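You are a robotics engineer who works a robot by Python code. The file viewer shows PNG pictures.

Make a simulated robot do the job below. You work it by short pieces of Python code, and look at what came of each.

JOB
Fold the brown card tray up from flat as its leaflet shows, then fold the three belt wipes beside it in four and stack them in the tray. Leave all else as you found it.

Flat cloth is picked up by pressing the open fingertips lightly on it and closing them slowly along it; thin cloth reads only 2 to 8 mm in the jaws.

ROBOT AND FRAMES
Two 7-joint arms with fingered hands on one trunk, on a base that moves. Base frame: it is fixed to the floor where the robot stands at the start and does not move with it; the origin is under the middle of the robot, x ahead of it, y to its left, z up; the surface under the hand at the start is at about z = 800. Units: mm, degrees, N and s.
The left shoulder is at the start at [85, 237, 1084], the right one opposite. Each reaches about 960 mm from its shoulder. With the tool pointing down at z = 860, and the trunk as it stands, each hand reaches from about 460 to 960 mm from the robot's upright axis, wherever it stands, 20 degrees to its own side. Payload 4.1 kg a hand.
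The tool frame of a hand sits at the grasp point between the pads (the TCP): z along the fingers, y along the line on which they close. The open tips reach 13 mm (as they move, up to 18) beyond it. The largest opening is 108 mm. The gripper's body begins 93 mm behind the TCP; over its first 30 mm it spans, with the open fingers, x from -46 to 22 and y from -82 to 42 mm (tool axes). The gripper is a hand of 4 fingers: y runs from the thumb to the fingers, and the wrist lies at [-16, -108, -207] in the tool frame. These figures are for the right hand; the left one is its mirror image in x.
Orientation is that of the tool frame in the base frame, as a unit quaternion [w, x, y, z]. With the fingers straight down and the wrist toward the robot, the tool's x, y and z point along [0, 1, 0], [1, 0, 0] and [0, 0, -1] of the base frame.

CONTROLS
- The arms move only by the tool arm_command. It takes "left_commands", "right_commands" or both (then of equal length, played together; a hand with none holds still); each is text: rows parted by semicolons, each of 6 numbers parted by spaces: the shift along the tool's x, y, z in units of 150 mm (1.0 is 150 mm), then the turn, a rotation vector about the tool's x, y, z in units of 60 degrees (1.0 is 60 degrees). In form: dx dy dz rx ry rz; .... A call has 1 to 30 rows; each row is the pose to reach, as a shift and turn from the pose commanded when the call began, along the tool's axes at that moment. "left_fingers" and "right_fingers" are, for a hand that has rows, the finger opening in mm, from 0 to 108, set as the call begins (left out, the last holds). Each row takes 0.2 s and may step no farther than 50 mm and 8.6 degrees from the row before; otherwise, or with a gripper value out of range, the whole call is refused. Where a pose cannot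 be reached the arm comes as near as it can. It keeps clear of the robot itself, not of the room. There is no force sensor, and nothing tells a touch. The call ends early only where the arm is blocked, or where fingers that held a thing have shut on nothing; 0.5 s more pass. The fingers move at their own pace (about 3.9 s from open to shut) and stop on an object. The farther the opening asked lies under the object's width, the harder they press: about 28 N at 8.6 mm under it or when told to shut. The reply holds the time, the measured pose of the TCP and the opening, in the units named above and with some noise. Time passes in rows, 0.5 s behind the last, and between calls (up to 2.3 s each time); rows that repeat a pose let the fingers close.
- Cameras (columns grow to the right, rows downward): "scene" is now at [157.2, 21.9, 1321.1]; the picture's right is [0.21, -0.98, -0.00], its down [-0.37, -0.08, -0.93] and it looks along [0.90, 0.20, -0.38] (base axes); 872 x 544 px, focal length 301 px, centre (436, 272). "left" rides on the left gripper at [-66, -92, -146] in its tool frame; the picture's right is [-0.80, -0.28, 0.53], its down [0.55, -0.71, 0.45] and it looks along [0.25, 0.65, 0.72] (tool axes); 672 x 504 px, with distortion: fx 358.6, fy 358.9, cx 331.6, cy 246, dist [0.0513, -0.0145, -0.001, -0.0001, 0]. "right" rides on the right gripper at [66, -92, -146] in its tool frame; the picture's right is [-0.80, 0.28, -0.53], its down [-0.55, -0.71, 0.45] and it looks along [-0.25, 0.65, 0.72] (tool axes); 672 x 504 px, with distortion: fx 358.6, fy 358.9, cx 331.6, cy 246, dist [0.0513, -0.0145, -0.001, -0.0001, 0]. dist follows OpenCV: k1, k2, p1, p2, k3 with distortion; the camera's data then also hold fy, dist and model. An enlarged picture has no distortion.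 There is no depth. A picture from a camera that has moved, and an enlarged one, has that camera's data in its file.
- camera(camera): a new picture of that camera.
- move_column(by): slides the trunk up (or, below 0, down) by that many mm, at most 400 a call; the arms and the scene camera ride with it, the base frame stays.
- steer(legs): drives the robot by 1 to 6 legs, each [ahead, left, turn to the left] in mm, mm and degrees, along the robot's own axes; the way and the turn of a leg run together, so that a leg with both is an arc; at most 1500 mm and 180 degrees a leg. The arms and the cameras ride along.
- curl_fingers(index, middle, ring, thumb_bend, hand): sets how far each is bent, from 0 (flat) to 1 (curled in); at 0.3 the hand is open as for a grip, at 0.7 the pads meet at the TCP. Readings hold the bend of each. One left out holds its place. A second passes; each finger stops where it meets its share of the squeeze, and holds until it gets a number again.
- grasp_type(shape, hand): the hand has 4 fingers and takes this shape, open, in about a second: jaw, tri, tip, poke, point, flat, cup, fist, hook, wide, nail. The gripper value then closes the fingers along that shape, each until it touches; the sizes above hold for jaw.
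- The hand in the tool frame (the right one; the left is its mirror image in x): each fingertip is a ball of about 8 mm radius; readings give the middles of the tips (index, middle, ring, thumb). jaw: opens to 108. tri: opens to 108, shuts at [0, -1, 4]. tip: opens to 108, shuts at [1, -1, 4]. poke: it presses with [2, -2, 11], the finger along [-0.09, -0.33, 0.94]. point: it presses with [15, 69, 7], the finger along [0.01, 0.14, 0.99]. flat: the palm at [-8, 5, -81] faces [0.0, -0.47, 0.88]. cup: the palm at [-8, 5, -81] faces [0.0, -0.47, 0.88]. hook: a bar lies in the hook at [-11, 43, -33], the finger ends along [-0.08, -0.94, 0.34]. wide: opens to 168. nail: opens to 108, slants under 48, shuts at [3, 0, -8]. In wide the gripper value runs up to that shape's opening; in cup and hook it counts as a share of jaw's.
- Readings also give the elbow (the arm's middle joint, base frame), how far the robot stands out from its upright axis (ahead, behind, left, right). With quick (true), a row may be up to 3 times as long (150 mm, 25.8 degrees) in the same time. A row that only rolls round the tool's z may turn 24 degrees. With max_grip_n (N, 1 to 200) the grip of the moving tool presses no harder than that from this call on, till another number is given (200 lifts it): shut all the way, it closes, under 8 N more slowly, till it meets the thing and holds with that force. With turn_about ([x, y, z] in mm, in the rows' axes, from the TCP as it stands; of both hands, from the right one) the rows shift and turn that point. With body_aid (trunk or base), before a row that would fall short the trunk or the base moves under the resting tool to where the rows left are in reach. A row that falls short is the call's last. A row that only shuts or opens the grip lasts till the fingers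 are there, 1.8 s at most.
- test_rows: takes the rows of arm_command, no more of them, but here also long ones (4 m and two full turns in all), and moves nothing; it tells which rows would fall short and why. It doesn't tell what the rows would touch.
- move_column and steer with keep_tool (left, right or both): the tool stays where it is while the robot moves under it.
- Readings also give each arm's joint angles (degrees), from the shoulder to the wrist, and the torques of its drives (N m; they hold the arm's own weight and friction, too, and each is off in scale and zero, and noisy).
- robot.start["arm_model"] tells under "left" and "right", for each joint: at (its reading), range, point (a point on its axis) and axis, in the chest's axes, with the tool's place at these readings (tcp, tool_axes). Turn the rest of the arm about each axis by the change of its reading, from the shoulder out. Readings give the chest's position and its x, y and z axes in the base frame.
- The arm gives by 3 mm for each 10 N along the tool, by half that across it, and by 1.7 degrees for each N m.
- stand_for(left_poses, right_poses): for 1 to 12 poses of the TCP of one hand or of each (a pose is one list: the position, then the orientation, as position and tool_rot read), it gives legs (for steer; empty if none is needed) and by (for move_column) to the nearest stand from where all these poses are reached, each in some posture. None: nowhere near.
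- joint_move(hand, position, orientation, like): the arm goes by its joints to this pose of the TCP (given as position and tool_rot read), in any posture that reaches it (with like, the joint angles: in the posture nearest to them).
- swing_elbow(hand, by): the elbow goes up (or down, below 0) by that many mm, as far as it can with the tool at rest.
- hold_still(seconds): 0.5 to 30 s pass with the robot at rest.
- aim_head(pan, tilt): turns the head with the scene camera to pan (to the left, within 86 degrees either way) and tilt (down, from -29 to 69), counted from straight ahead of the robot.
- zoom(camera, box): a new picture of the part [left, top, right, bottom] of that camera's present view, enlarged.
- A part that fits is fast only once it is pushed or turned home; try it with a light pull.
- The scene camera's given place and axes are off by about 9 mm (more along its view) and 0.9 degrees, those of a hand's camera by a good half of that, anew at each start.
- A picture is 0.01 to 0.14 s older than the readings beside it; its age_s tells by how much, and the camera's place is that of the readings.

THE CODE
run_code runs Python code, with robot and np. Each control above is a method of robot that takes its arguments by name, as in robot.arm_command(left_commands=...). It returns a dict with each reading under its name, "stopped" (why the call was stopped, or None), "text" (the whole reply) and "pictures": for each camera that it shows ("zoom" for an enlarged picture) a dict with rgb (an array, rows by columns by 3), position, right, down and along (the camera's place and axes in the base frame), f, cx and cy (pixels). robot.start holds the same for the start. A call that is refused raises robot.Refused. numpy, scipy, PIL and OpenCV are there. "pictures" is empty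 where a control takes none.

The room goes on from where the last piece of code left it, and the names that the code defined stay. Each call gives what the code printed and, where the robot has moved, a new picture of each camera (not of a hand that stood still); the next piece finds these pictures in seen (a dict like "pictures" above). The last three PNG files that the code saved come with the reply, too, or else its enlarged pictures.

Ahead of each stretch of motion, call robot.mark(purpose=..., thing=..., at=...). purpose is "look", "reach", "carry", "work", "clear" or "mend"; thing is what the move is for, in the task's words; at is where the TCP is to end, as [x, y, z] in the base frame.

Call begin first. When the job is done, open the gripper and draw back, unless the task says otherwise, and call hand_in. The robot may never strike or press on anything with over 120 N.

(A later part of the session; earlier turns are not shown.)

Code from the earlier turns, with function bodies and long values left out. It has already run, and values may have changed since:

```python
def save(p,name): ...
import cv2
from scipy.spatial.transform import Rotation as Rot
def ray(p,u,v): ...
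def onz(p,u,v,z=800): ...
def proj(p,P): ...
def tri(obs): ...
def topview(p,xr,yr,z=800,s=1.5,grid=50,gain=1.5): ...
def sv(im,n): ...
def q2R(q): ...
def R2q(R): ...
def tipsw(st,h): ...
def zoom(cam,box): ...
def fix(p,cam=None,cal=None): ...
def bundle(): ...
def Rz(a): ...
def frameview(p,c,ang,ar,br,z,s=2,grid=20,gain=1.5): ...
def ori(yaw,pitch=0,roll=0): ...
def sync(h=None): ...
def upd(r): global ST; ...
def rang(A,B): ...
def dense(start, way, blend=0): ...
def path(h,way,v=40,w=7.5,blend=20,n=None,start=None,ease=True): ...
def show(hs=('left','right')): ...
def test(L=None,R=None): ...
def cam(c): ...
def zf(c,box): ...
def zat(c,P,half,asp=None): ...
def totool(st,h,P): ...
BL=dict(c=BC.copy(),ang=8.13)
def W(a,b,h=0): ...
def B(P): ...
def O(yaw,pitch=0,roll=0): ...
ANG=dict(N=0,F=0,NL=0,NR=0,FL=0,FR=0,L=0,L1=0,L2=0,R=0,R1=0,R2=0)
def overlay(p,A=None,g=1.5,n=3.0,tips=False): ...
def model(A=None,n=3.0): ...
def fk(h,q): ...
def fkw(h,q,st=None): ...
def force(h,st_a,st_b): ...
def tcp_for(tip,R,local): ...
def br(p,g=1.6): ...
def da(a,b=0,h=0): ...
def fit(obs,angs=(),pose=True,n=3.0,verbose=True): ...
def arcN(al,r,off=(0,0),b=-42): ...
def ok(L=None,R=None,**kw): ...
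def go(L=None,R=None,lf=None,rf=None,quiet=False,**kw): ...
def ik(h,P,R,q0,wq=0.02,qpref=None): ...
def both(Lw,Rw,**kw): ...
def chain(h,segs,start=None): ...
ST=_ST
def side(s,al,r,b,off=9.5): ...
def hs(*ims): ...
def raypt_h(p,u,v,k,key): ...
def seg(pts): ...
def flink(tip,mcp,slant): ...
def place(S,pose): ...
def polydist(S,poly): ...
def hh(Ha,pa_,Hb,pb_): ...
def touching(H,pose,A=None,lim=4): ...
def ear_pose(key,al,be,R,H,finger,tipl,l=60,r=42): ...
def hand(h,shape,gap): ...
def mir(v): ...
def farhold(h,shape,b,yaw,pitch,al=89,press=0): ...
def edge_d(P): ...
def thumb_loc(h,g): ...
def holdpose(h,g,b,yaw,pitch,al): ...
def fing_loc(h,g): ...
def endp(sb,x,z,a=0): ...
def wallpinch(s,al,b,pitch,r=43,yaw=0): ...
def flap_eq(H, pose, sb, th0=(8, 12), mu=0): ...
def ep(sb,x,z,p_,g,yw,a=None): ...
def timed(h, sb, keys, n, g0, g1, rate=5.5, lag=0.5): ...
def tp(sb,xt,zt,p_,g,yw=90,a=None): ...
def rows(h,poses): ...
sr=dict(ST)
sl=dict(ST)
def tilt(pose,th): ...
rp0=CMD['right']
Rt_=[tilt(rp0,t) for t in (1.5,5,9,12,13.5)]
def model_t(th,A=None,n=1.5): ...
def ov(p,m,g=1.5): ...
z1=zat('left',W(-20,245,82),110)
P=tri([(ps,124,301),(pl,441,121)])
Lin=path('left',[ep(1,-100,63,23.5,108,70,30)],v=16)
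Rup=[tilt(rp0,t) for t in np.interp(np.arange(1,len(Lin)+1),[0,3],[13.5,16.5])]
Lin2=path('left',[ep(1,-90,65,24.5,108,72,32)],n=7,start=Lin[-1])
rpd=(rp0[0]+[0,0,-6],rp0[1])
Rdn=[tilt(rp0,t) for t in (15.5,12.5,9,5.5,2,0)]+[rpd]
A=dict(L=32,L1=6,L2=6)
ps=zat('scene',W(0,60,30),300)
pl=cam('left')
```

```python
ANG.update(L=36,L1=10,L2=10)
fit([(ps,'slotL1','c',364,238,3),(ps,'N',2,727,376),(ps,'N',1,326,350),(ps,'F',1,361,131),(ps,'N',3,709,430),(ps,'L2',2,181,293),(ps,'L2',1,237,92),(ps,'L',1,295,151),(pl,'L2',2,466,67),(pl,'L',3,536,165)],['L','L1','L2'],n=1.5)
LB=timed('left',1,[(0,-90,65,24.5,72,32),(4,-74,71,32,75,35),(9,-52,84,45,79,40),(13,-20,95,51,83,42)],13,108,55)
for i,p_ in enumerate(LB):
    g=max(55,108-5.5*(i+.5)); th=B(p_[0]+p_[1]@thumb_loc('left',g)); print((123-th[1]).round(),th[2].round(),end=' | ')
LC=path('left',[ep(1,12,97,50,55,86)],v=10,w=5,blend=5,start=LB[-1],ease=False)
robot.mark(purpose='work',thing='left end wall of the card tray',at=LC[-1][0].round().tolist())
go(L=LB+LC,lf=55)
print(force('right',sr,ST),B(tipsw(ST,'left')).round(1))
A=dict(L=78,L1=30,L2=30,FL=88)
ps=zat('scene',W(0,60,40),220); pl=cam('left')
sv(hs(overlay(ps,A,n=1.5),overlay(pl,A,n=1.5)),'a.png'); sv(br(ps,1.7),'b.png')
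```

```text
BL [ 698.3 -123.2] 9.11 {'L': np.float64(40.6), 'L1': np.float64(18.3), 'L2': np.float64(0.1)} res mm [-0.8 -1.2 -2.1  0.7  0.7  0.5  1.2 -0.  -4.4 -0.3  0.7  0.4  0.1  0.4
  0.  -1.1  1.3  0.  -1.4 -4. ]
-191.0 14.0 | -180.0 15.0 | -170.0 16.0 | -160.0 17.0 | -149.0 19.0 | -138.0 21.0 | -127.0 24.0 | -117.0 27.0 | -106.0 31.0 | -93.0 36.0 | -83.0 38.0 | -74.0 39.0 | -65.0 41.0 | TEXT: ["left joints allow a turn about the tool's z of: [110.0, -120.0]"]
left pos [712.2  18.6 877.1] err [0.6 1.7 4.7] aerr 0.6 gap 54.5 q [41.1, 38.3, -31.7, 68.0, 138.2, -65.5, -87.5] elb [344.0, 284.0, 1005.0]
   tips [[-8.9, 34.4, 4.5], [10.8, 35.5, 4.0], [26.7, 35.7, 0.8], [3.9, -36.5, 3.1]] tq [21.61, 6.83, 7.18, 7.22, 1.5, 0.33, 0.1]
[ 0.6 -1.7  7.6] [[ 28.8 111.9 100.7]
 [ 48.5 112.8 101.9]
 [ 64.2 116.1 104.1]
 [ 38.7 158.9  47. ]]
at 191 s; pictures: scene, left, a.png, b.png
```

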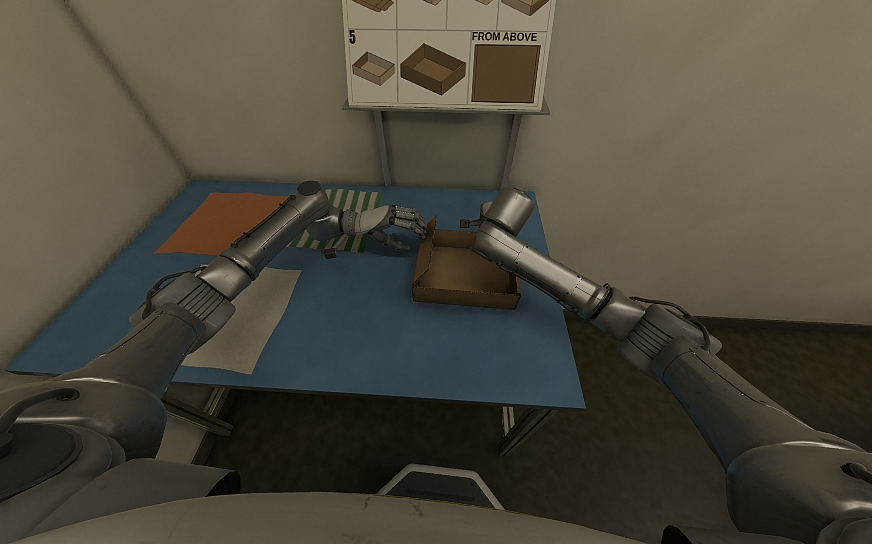

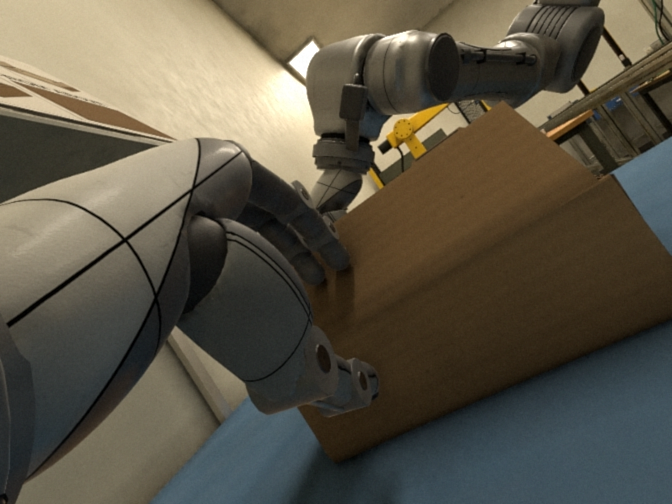

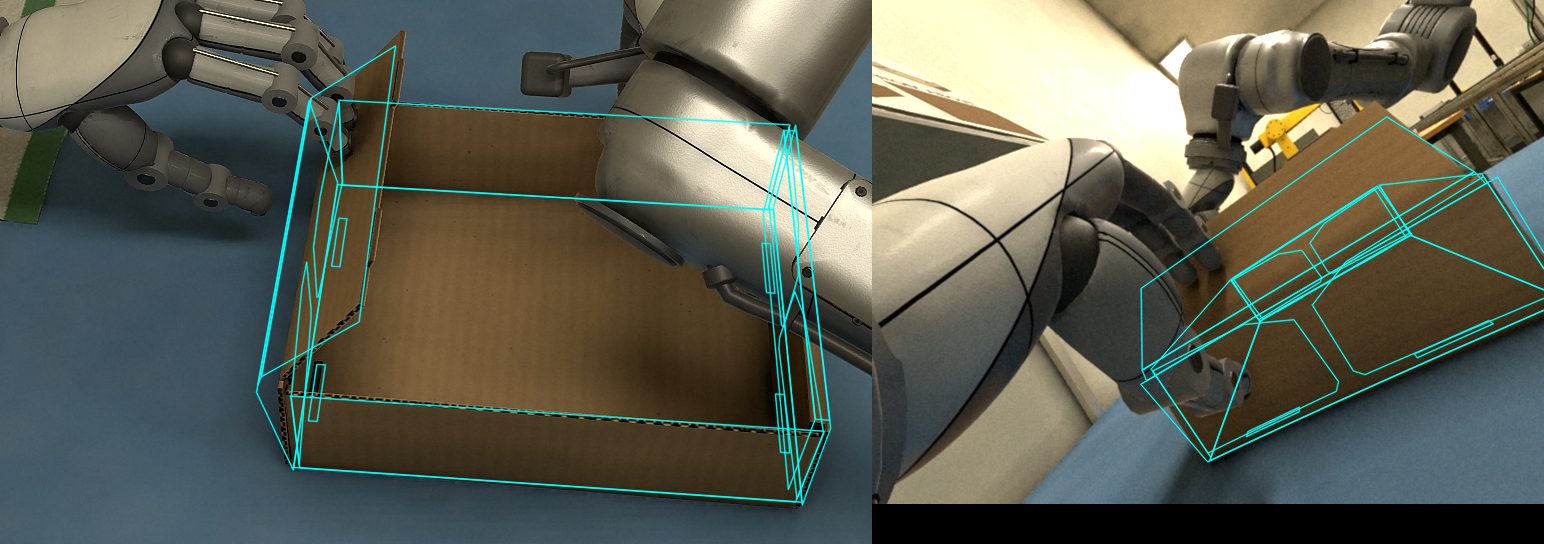

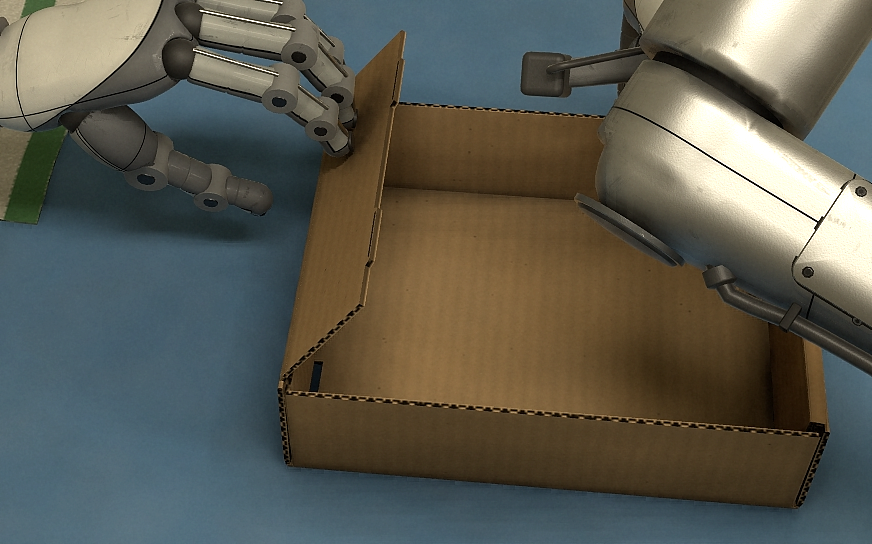

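```python
ANG.update(L=87,L1=22,L2=22,FL=89,NL=89)
LC=path('left',[ep(1,40,87,38,55,88),ep(1,50,76,30,55,89),ep(1,55,63,19,55,90)],v=9,w=4.5,blend=4)
print(len(LC))
robot.mark(purpose='work',thing='left inner wall of the card tray',at=LC[-1][0].round().tolist())
go(L=LC)
print(force('right',sr,ST),B(tipsw(ST,'left')).round(1))
A=dict(L=90,L1=50,L2=50,FL=90)
ps=zat('scene',W(0,40,40),200); pl=cam('left'); pr=cam('right')
sv(hs(overlay(ps,A,n=1.5),br(ps,1.7)),'a.png'); sv(hs(br(pl),br(pr)),'b.png')
```

```text
8
TEXT: ["left joints allow a turn about the tool's z of: [130.0, -30.0]"]
left pos [719.6 -16.2 860.2] err [ 1.  -0.2  5.1] aerr 0.7 gap 55.2 q [56.4, 42.9, -55.8, 80.9, 117.2, -53.3, -62.7] elb [395.0, 287.0, 1087.0]
   tips [[-8.5, 35.6, 4.8], [9.5, 36.8, 5.5], [26.7, 35.7, 0.8], [3.9, -36.5, 3.1]] tq [21.6, 9.15, 8.9, 3.1, 0.06, 0.19, 0.01]
[ 1.4 -1.1  6.7] [[ 29.3  67.2  67.6]
 [ 47.3  65.7  67.4]
 [ 64.5  68.3  71.6]
 [ 42.  135.6  45. ]]
at 193 s; pictures: scene, left, a.png, b.png
```

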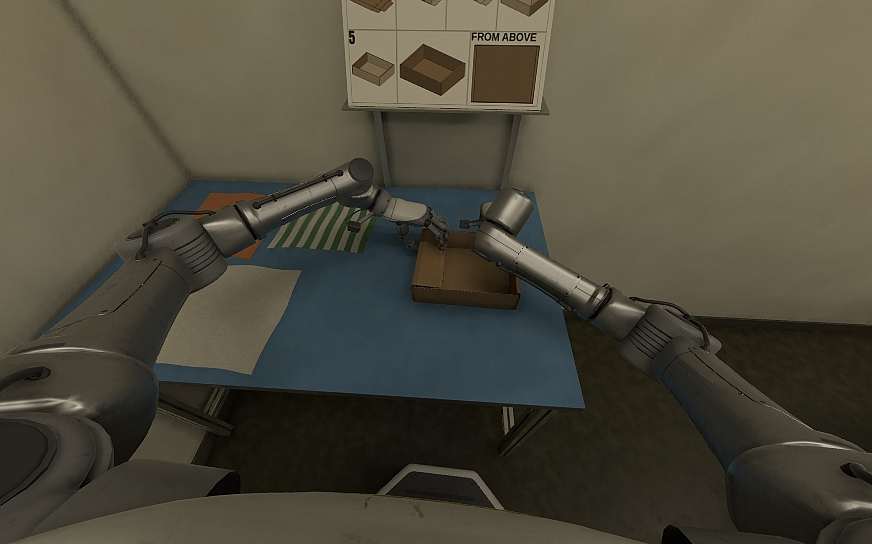

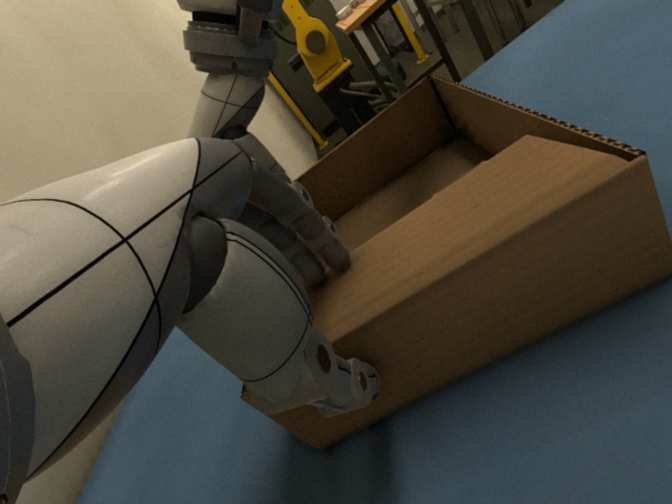

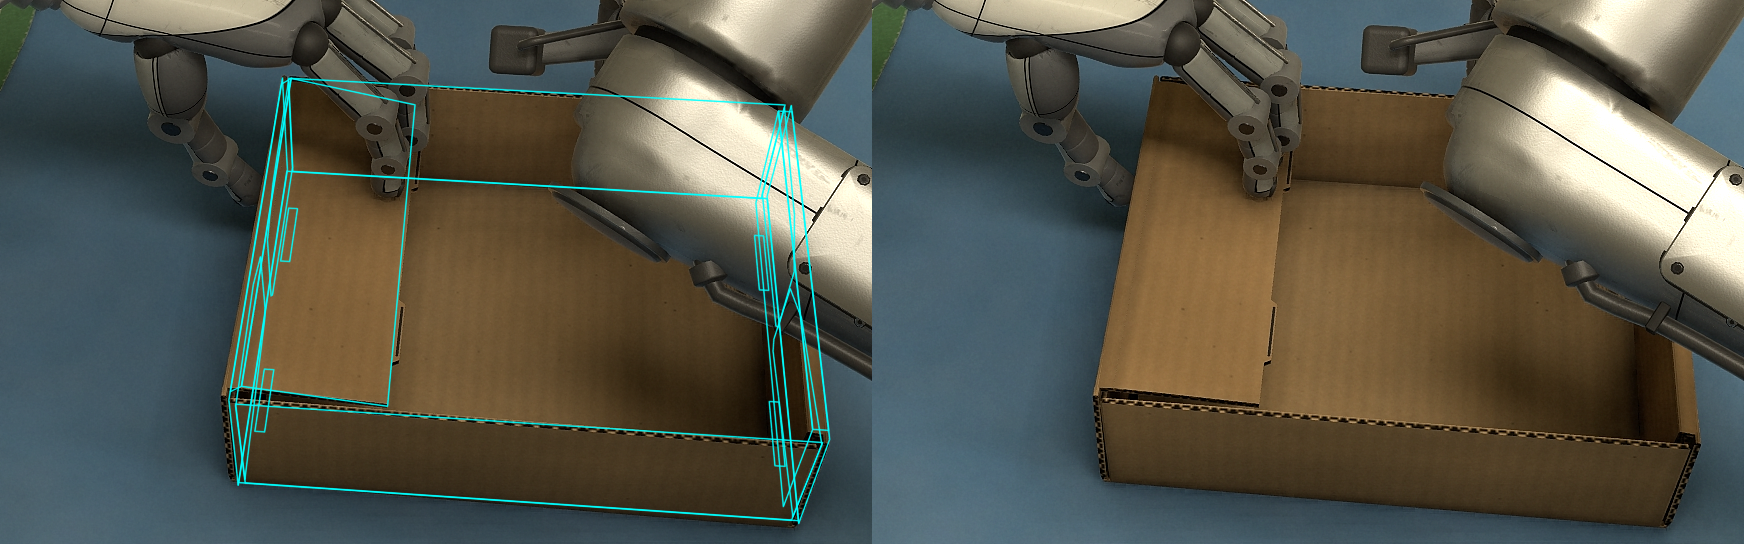

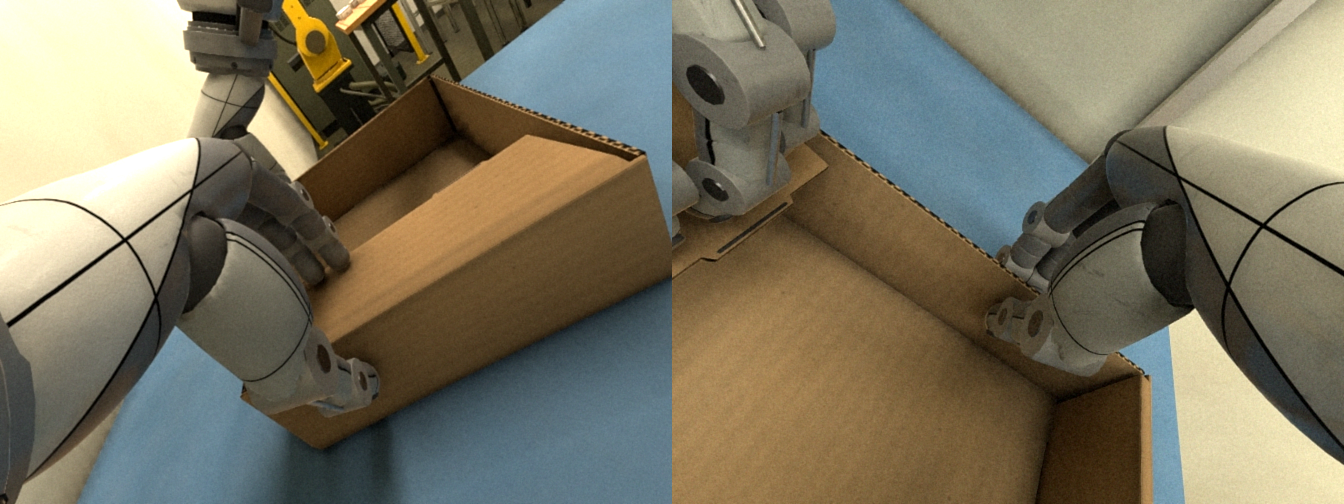

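```python
Lp=[tp(1,-12,39,14,54),tp(1,-12,37,10,50),tp(1,-12,35,6,45),tp(1,-12,33,3,40),tp(1,-12,31,1,36),tp(1,-12,30,0,34)]
robot.mark(purpose='work',thing='left inner wall of the card tray',at=W(39,121,27).round().tolist())
go(L=Lp,lf=34,max_grip_n=200)
print(force('right',sr,ST),force('left',sl,ST),B(tipsw(ST,'left')).round(1))
Lp=[tp(1,-12,29,0,33),tp(1,-12,27,0,29),tp(1,-12,25,0,25),(W(39,117,24),O(-90,1)),(W(39,118.5,24),O(-90,3.5)),(W(39,120,24),O(-90,6.5)),(W(39,121,24),O(-90,9.5)),(W(39,121.5,24),O(-90,12))]
Lp+=[Lp[-1]]*2
try:
    go(L=Lp,lf=0)
except RuntimeError as e:
    print(e); sync('left')
print(force('right',sr,ST),force('left',sl,ST),B(tipsw(ST,'left')).round(1))
ps=zat('scene',W(0,90,30),150); sv(br(ps,1.9),'a.png')
```

```text
TEXT: ["left joints allow a turn about the tool's z of: [80.0, -130.0]"]
left pos [719.3  -9.9 838.8] err [ 1.5 -1.5  6.3] aerr 0.5 gap 42.1 q [64.6, 41.6, -68.6, 83.9, 101.9, -54.1, -45.8] elb [424.0, 268.0, 1123.0]
   tips [[-9.2, 26.9, 4.0], [9.8, 31.1, 3.7], [27.1, 25.6, 0.5], [2.2, -26.1, 2.3]] tq [22.22, 8.37, 8.42, 1.33, -0.83, 0.21, -0.01]
[ 1.7 -0.8  6.2] [-3.  -1.8  2.9] [[ 29.3  81.7  35. ]
 [ 48.2  77.3  35.3]
 [ 65.6  82.7  38.5]
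 [ 41.  134.6  36.3]]
STOPPED: stopped in row 6 (left hand): the held thing left the tool; the commanded pose is now the measured one
TEXT: ["left joints allow a turn about the tool's z of: [130.0, -140.0]", 'stopped in row 6 (left hand): the held thing left the tool; the commanded pose is now the measured one']
left pos [719.4  -1.  828.4] err [ 1.8 -4.   4.4] aerr 7.2 gap 27.6 q [61.4, 42.2, -65.3, 82.4, 105.2, -53.4, -51.8] elb [413.0, 276.0, 1107.0]
   tips [[-8.0, 20.9, 4.2], [9.7, 21.6, 3.7], [27.3, 20.8, -0.1], [0.0, -16.9, 2.3]] tq [23.04, 8.77, 10.37, 3.04, -0.26, 0.36, 0.06]
right pos [ 802.2 -154.2  844.4] err [0.1 0.3 2.2] aerr 0.4 gap 0.5 q [45.9, 24.3, -51.5, 90.2, 15.5, -74.1, 58.4] elb [483.0, -468.0, 981.0]
   tips [[9.7, 4.8, 3.6], [-8.4, 4.2, 3.5], [-28.1, 4.2, -0.7], [0.9, -8.6, 2.5]] tq [19.95, 4.03, 8.61, 4.37, -2.05, 0.32, 0.22]
stopped
[ 0.9 -0.5  1.4] [-1.2 -0.4 -0.7] [[ 32.   96.2  25.9]
 [ 49.7  95.4  26.6]
 [ 67.3  96.4  30.4]
 [ 40.3 133.9  24.7]]
at 197 s; pictures: scene, left, a.png
```

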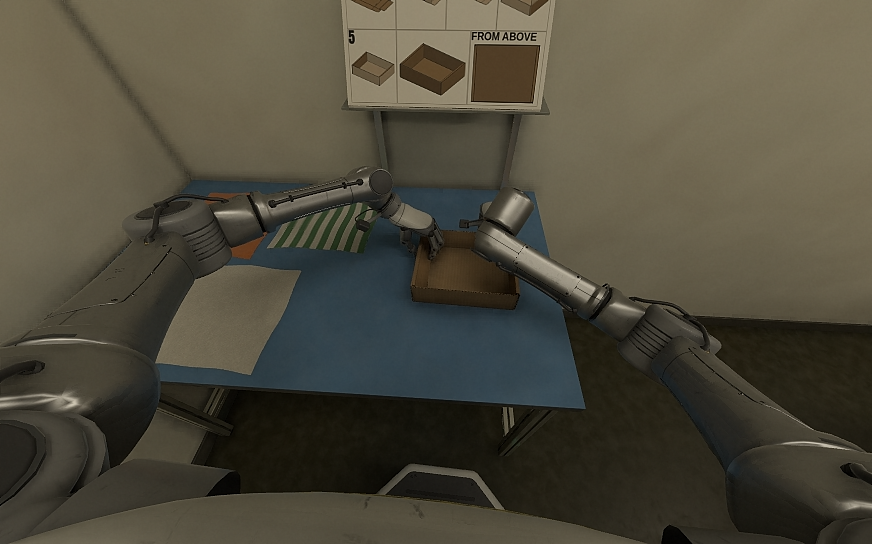

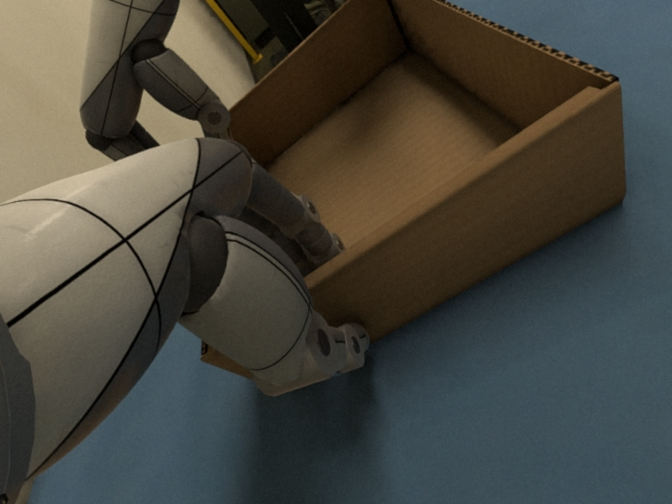

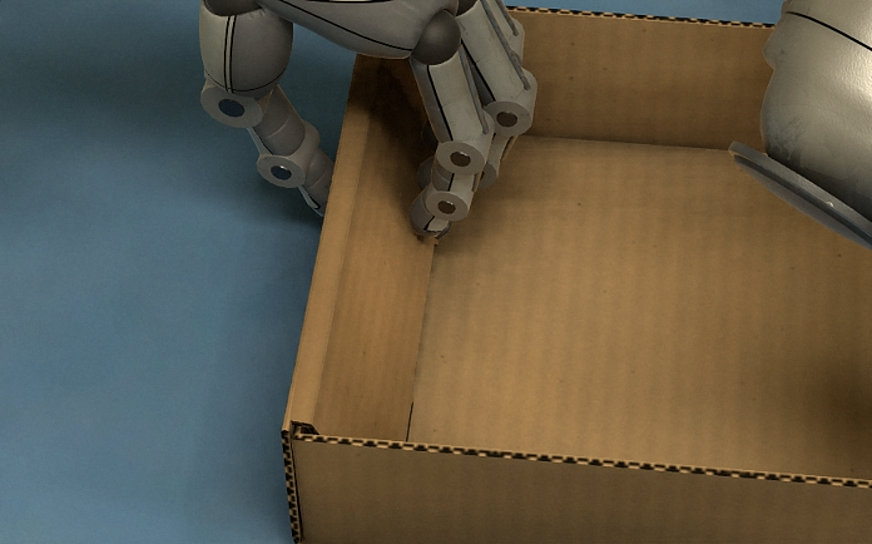

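```python
Lp=[(W(40,117,26.5),O(-90,5.5)),(W(40,118.5,25.5),O(-90,7)),(W(40,120,25),O(-90,9)),(W(40,121,25),O(-90,11)),(W(40,121.5,25),O(-90,13))]
Lp+=[Lp[-1]]*3
try:
    go(L=Lp,lf=0)
except RuntimeError as e:
    print(e); sync('left')
print(force('right',sr,ST),force('left',sl,ST),B(tipsw(ST,'left')).round(1))
ps=zat('scene',W(0,90,30),150); sv(br(ps,1.9),'a.png')
```

```text
TEXT: ["left joints allow a turn about the tool's z of: [120.0, -30.0]"]
left pos [719.2   2.8 827.1] err [ 0.6 -0.3  2.1] aerr 0.5 gap 21.6 q [56.8, 42.2, -58.9, 79.3, 111.9, -54.2, -61.1] elb [398.0, 283.0, 1085.0]
   tips [[-8.9, 20.1, 5.5], [9.8, 19.5, 3.9], [26.7, 20.3, -0.4], [-0.8, -12.1, 1.6]] tq [19.22, 9.77, 7.05, 2.25, -0.37, -0.45, 0.15]
[-0.2  2.8 -0.1] [ 1.  -0.7  5.4] [[ 31.5 100.3  26.2]
 [ 50.2 101.1  27.7]
 [ 67.1 101.2  32.1]
 [ 39.8 132.5  22.8]]
at 199 s; pictures: scene, left, a.png
```

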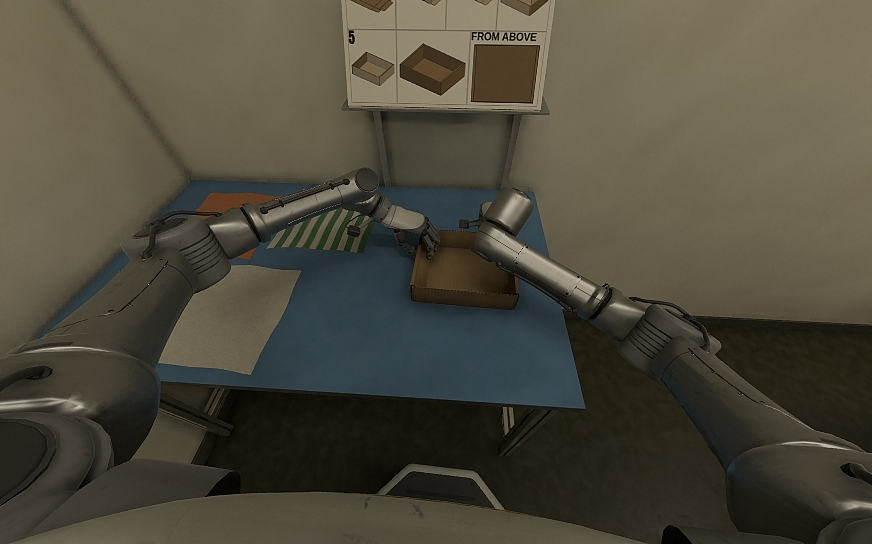

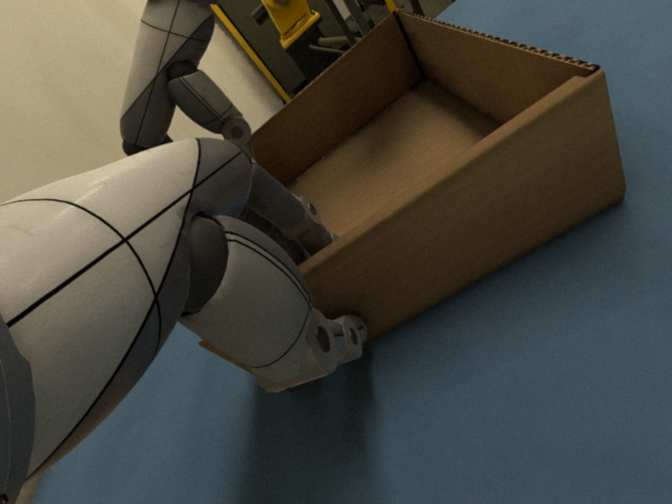

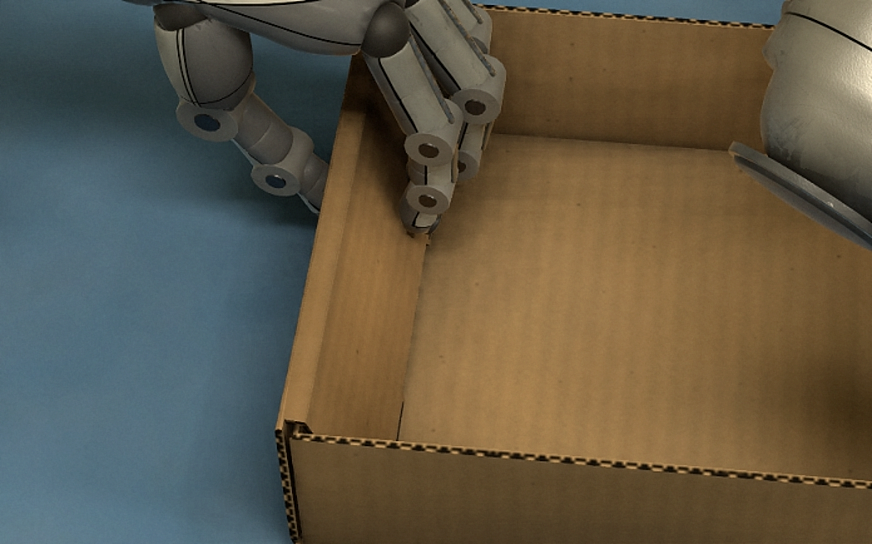

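```python
Lp=[(W(40,121.5,27.5),O(-90,15)),(W(40,122,29),O(-90,17.5)),(W(40,122,29.5),O(-90,20)),(W(40,122,29.5),O(-90,22))]
Lp+=[Lp[-1]]*2
try:
    go(L=Lp,lf=0)
except RuntimeError as e:
    print(e); sync('left')
print(force('right',sr,ST),force('left',sl,ST),B(tipsw(ST,'left')).round(1))
ps=zat('scene',W(0,90,30),150); sv(br(ps,1.9),'a.png')
```

```text
TEXT: ["left joints allow a turn about the tool's z of: [120.0, -30.0]"]
left pos [717.8   4.9 828.3] err [-0.7  1.3 -1.2] aerr 0.5 gap 14.3 q [52.2, 41.3, -51.7, 75.6, 119.0, -56.7, -70.3] elb [384.0, 284.0, 1061.0]
   tips [[-8.2, 12.0, 3.2], [9.5, 13.5, 2.9], [26.5, 15.0, -0.2], [-0.8, -8.6, -0.5]] tq [25.04, 6.85, 10.31, 5.15, 1.15, 1.03, 0.09]
[ 1.8 -3.3  3.7] [-2.7  7.2 -0.3] [[ 31.2 111.1  29.8]
 [ 48.9 109.7  30.7]
 [ 65.9 109.3  34.2]
 [ 38.8 131.5  25.5]]
at 201 s; pictures: scene, left, a.png
```

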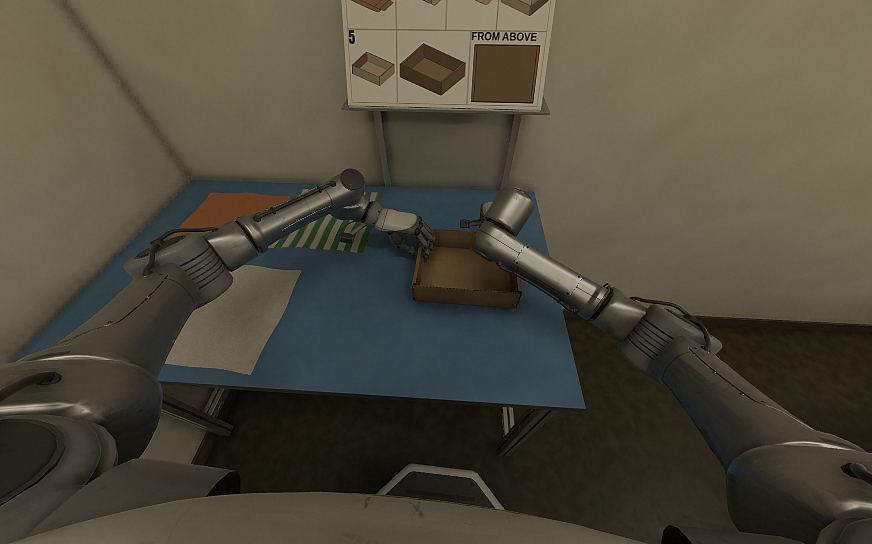

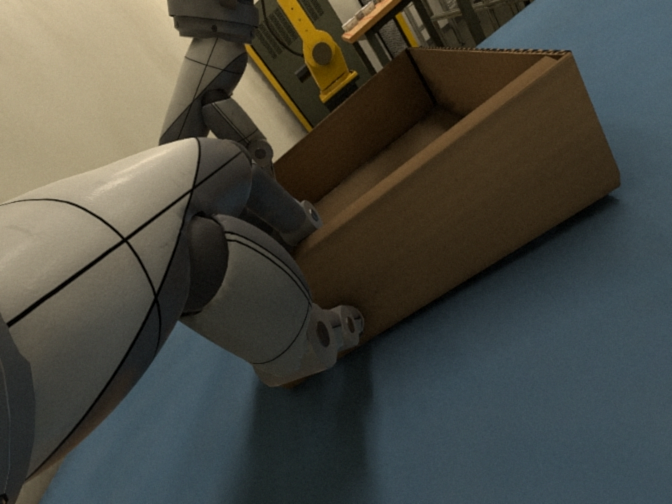

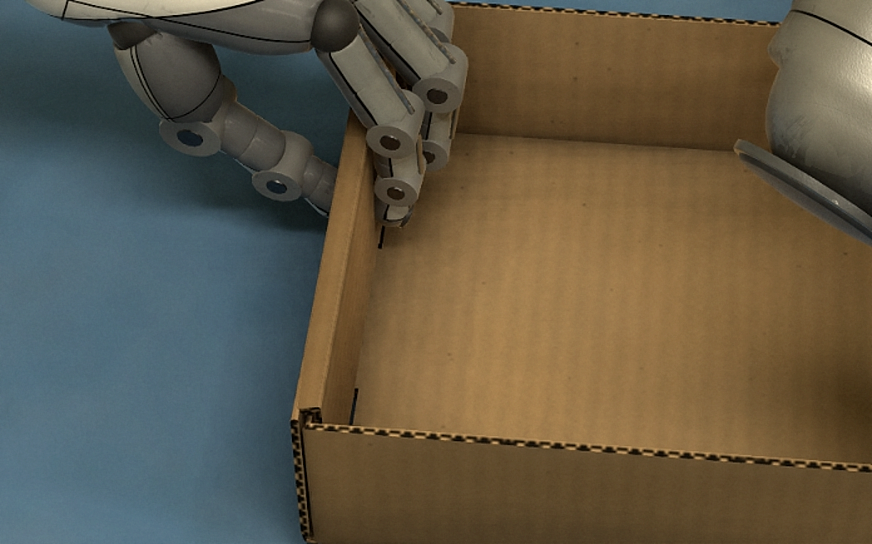

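```python
Lp=[(W(40,122,27.5),O(-90,19)),(W(40,121.5,25),O(-90,15)),(W(40,121.5,22.5),O(-90,11)),(W(40,121.5,20.5),O(-90,7)),(W(40,121.5,19),O(-90,4))]
try:
    go(L=Lp)
except RuntimeError as e:
    print(e); sync('left')
print(force('right',sr,ST),force('left',sl,ST),B(tipsw(ST,'left')).round(1))
ps=zat('scene',W(0,90,30),150); p2=zat('left',W(-85,120,55),35); sv(hs(br(ps,1.9),br(p2,2)),'a.png')
```

```text
TEXT: ["left joints allow a turn about the tool's z of: [80.0, -140.0]"]
left pos [718.    3.1 825.3] err [-0.6 -0.   6.3] aerr 0.4 gap 13.6 q [61.1, 42.1, -65.4, 81.8, 104.7, -53.8, -51.9] elb [412.0, 276.0, 1106.0]
   tips [[-7.0, 10.8, 2.8], [9.6, 11.9, 2.0], [26.7, 12.6, -1.2], [-0.8, -8.1, 0.7]] tq [19.55, 6.43, 6.15, 1.13, -0.99, 1.0, -0.08]
[ 3.6 -1.9  1.5] [-7.   2.5 11.4] [[ 32.4 110.6  23.3]
 [ 49.  109.5  24.2]
 [ 66.  109.   27.5]
 [ 38.7 129.6  24. ]]
at 202 s; pictures: scene, left, a.png
```

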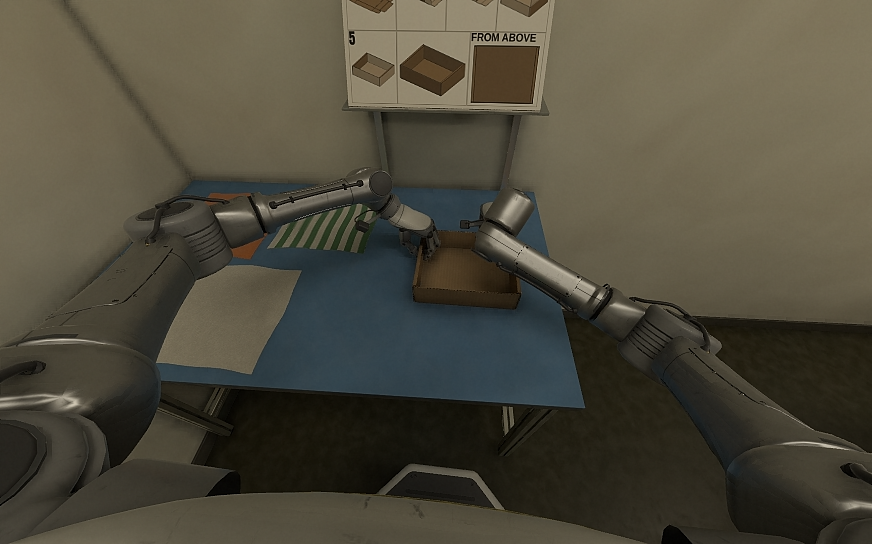

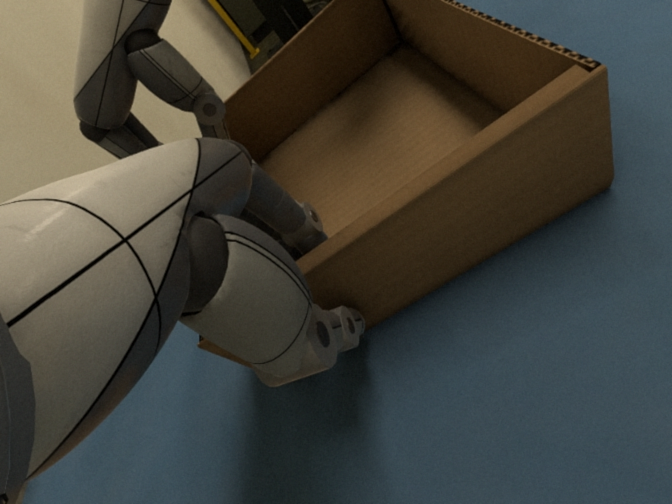

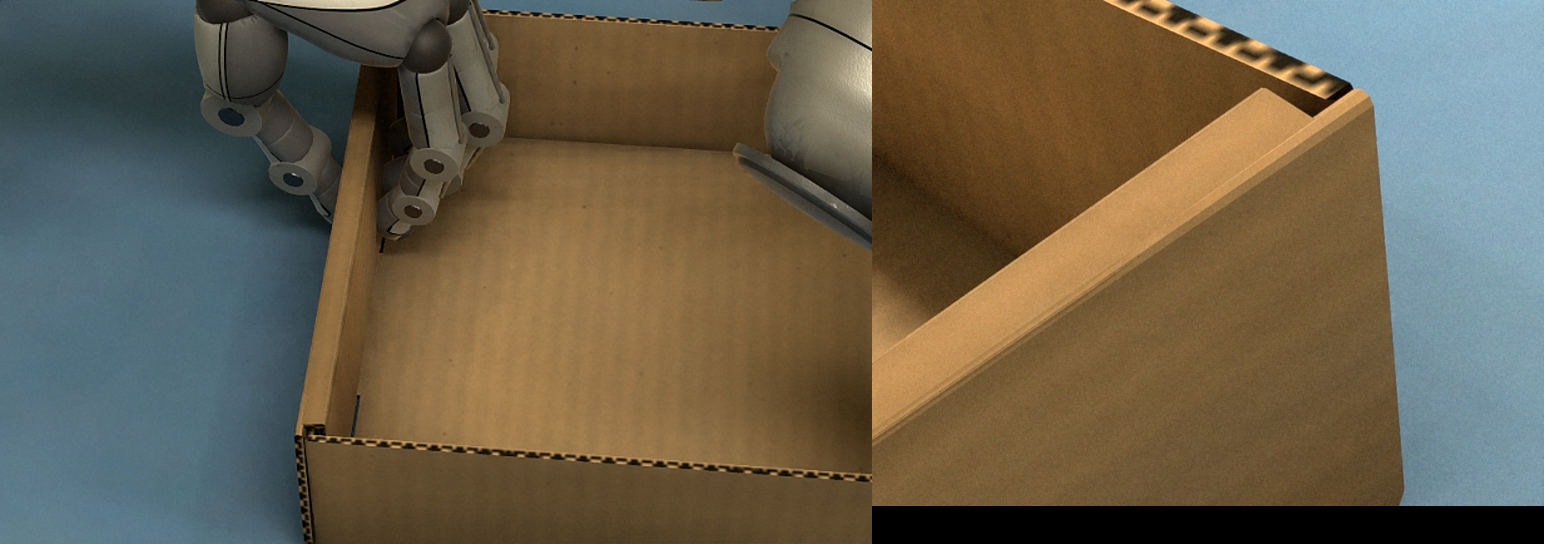

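```python
Lp=[(W(40,121.5,22),O(-90,4)),(W(40,121.5,24.5),O(-90,3)),(W(40,121,28),O(-90,2))]
Lp+=path('left',[(W(40,120,85),O(-88,2)),(W(30,130,115),O(-72,2))],start=Lp[-1],v=25,blend=12)
Rp=[(rp0[0]+[0,0,-3],rp0[1]),rp0,(rp0[0]+[0,0,3],rp0[1])]
Rp+=path('right',[(rp0[0]+[0,0,42],rp0[1]),(W(70,-60,115),O(0,3))],start=Rp[-1],v=25,blend=12,n=len(Lp)-3)
print(len(Lp),len(Rp))
robot.mark(purpose='clear',thing='card tray',at=Lp[-1][0].round().tolist())
go(Lp,Rp,lf=70,rf=70)
ANG.update(L=90,L1=90,L2=90,N=90,F=90,FL=90,NL=90)
ps=zat('scene',W(0,0,30),200)
sv(hs(br(ps,1.8),overlay(ps,n=1.5)),'a.png')
p1=zat('scene',W(-45,115,5),45); p2=zat('scene',W(50,115,5),55)
sv(hs(br(p1,2.2),br(p2,2.2)),'b.png')
```

```text
9 9
TEXT: ["left joints allow a turn about the tool's z of: [160.0, -130.0]", "right joints allow a turn about the tool's z of: [50.0, -150.0]"]
left pos [707.   10.5 914.6] err [-0.4  0.6 -0.4] aerr 0.3 gap 70.2 q [67.4, 53.2, -70.5, 101.3, 90.4, -45.6, -14.3] elb [392.0, 322.0, 1171.0]
   tips [[-9.5, 43.4, 4.9], [10.2, 42.9, 4.3], [26.9, 42.9, -0.4], [4.8, -42.9, 2.7]] tq [22.0, 9.1, 11.25, 1.96, -0.66, 0.65, 0.07]
right pos [ 777.1 -171.6  916.3] err [ 0.1 -0.3  1.3] aerr 0.8 gap 69.5 q [48.0, 27.3, -47.1, 101.5, 20.6, -87.5, 59.0] elb [494.0, -483.0, 1002.0]
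   tips [[9.0, 42.7, 4.5], [-9.5, 43.4, 4.2], [-27.7, 43.3, 0.0], [-5.0, -43.3, 2.8]] tq [21.08, 4.34, 9.07, 3.64, -2.38, 0.29, 0.23]
at 205 s; pictures: scene, right, left, a.png, b.png
```

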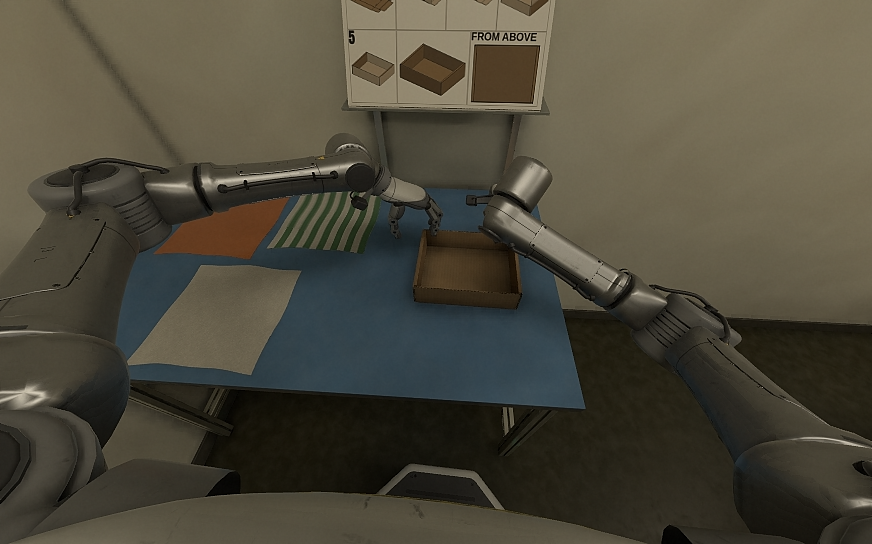

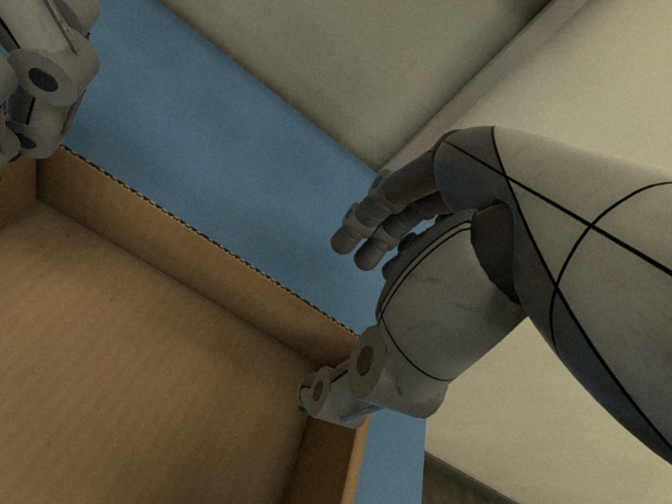

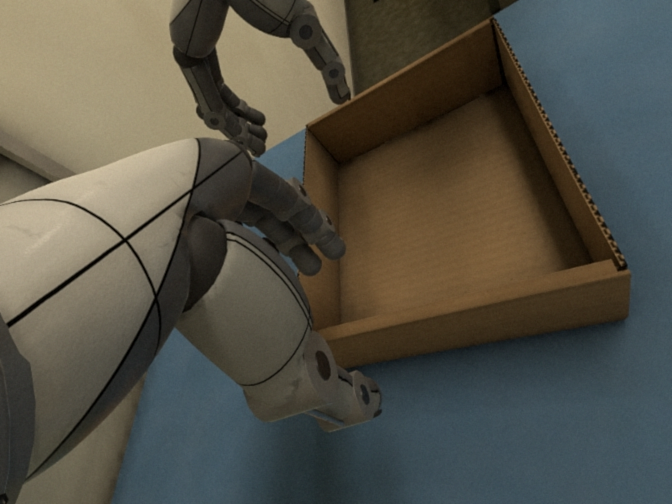

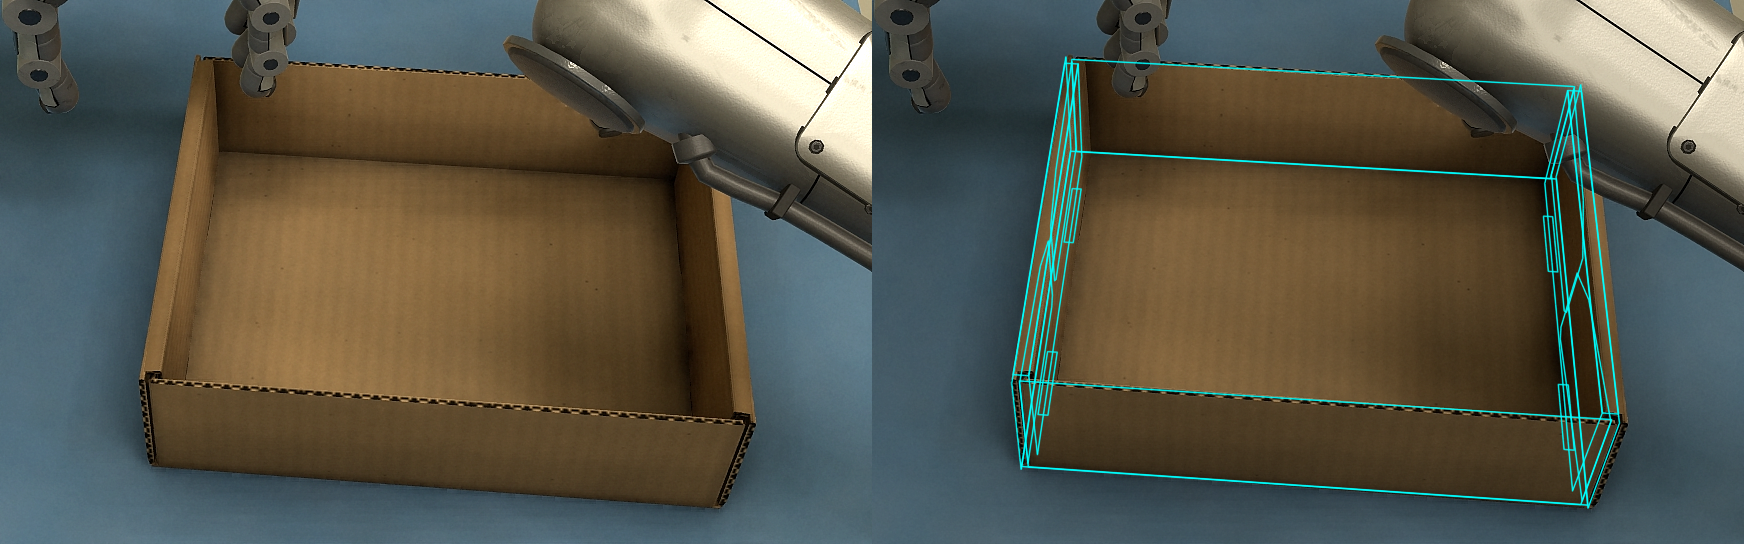

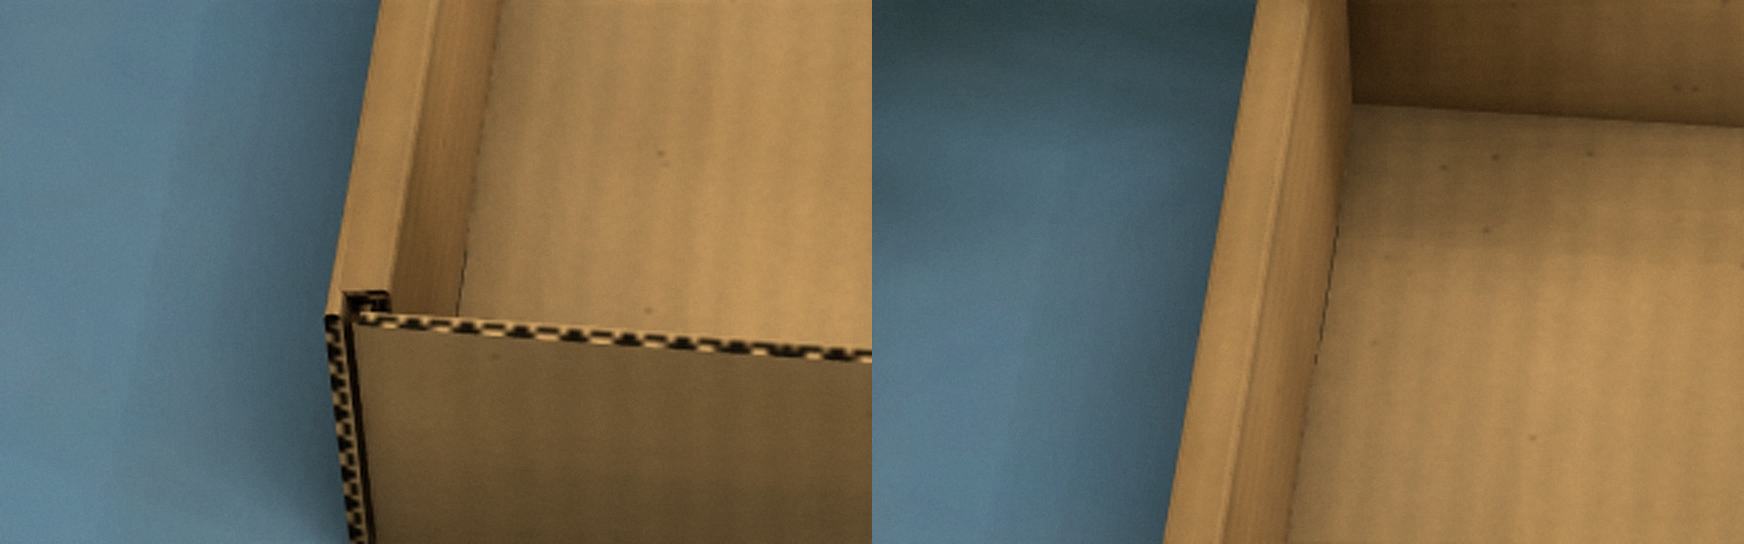

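```python
fit([(ps,'N',2,748,420),(ps,'N',1,151,381),(ps,'F',1,203,57),(ps,'N',3,716,506),(ps,'N',0,155,465)],['N','F'],n=1.5)
pw=zat('scene',np.array([450,430,800.]),290)
pg=zat('scene',np.array([800,480,800.]),400)
sv(br(pw,1.7),'a.png'); sv(br(pg,1.7),'b.png')
sv(topview(pw,(240,700),(200,660),s=2,grid=50),'c.png')
print(ST['text'][-420:])
```

```text
BL [ 698.7 -125. ] 9.05 {'N': np.float64(89.9), 'F': np.float64(88.6)} res mm [-1.6  0.1  0.3  0.   0.5  0.1 -1.3 -0.4  2.3  0.8]
002.0]
left joints allow a turn about the tool's z of: [160.0, -130.0]
right joints allow a turn about the tool's z of: [50.0, -150.0]
trunk travel left (down, up): [-716.0, 224.0]
robot x, y, heading: [64.6, -191.1, 8.4]
stands out: [780.0, 290.0, 530.0, 420.0]
chest position: [70.5, -189.5, 1209.7]
chest axes: [[0.9899, 0.1416, -0.0047], [-0.1416, 0.9899, -0.0005], [0.0046, 0.0012, 1.0]]
head pan, tilt: [4.9, 49.9]
at 205 s; pictures: a.png, b.png, c.png
```

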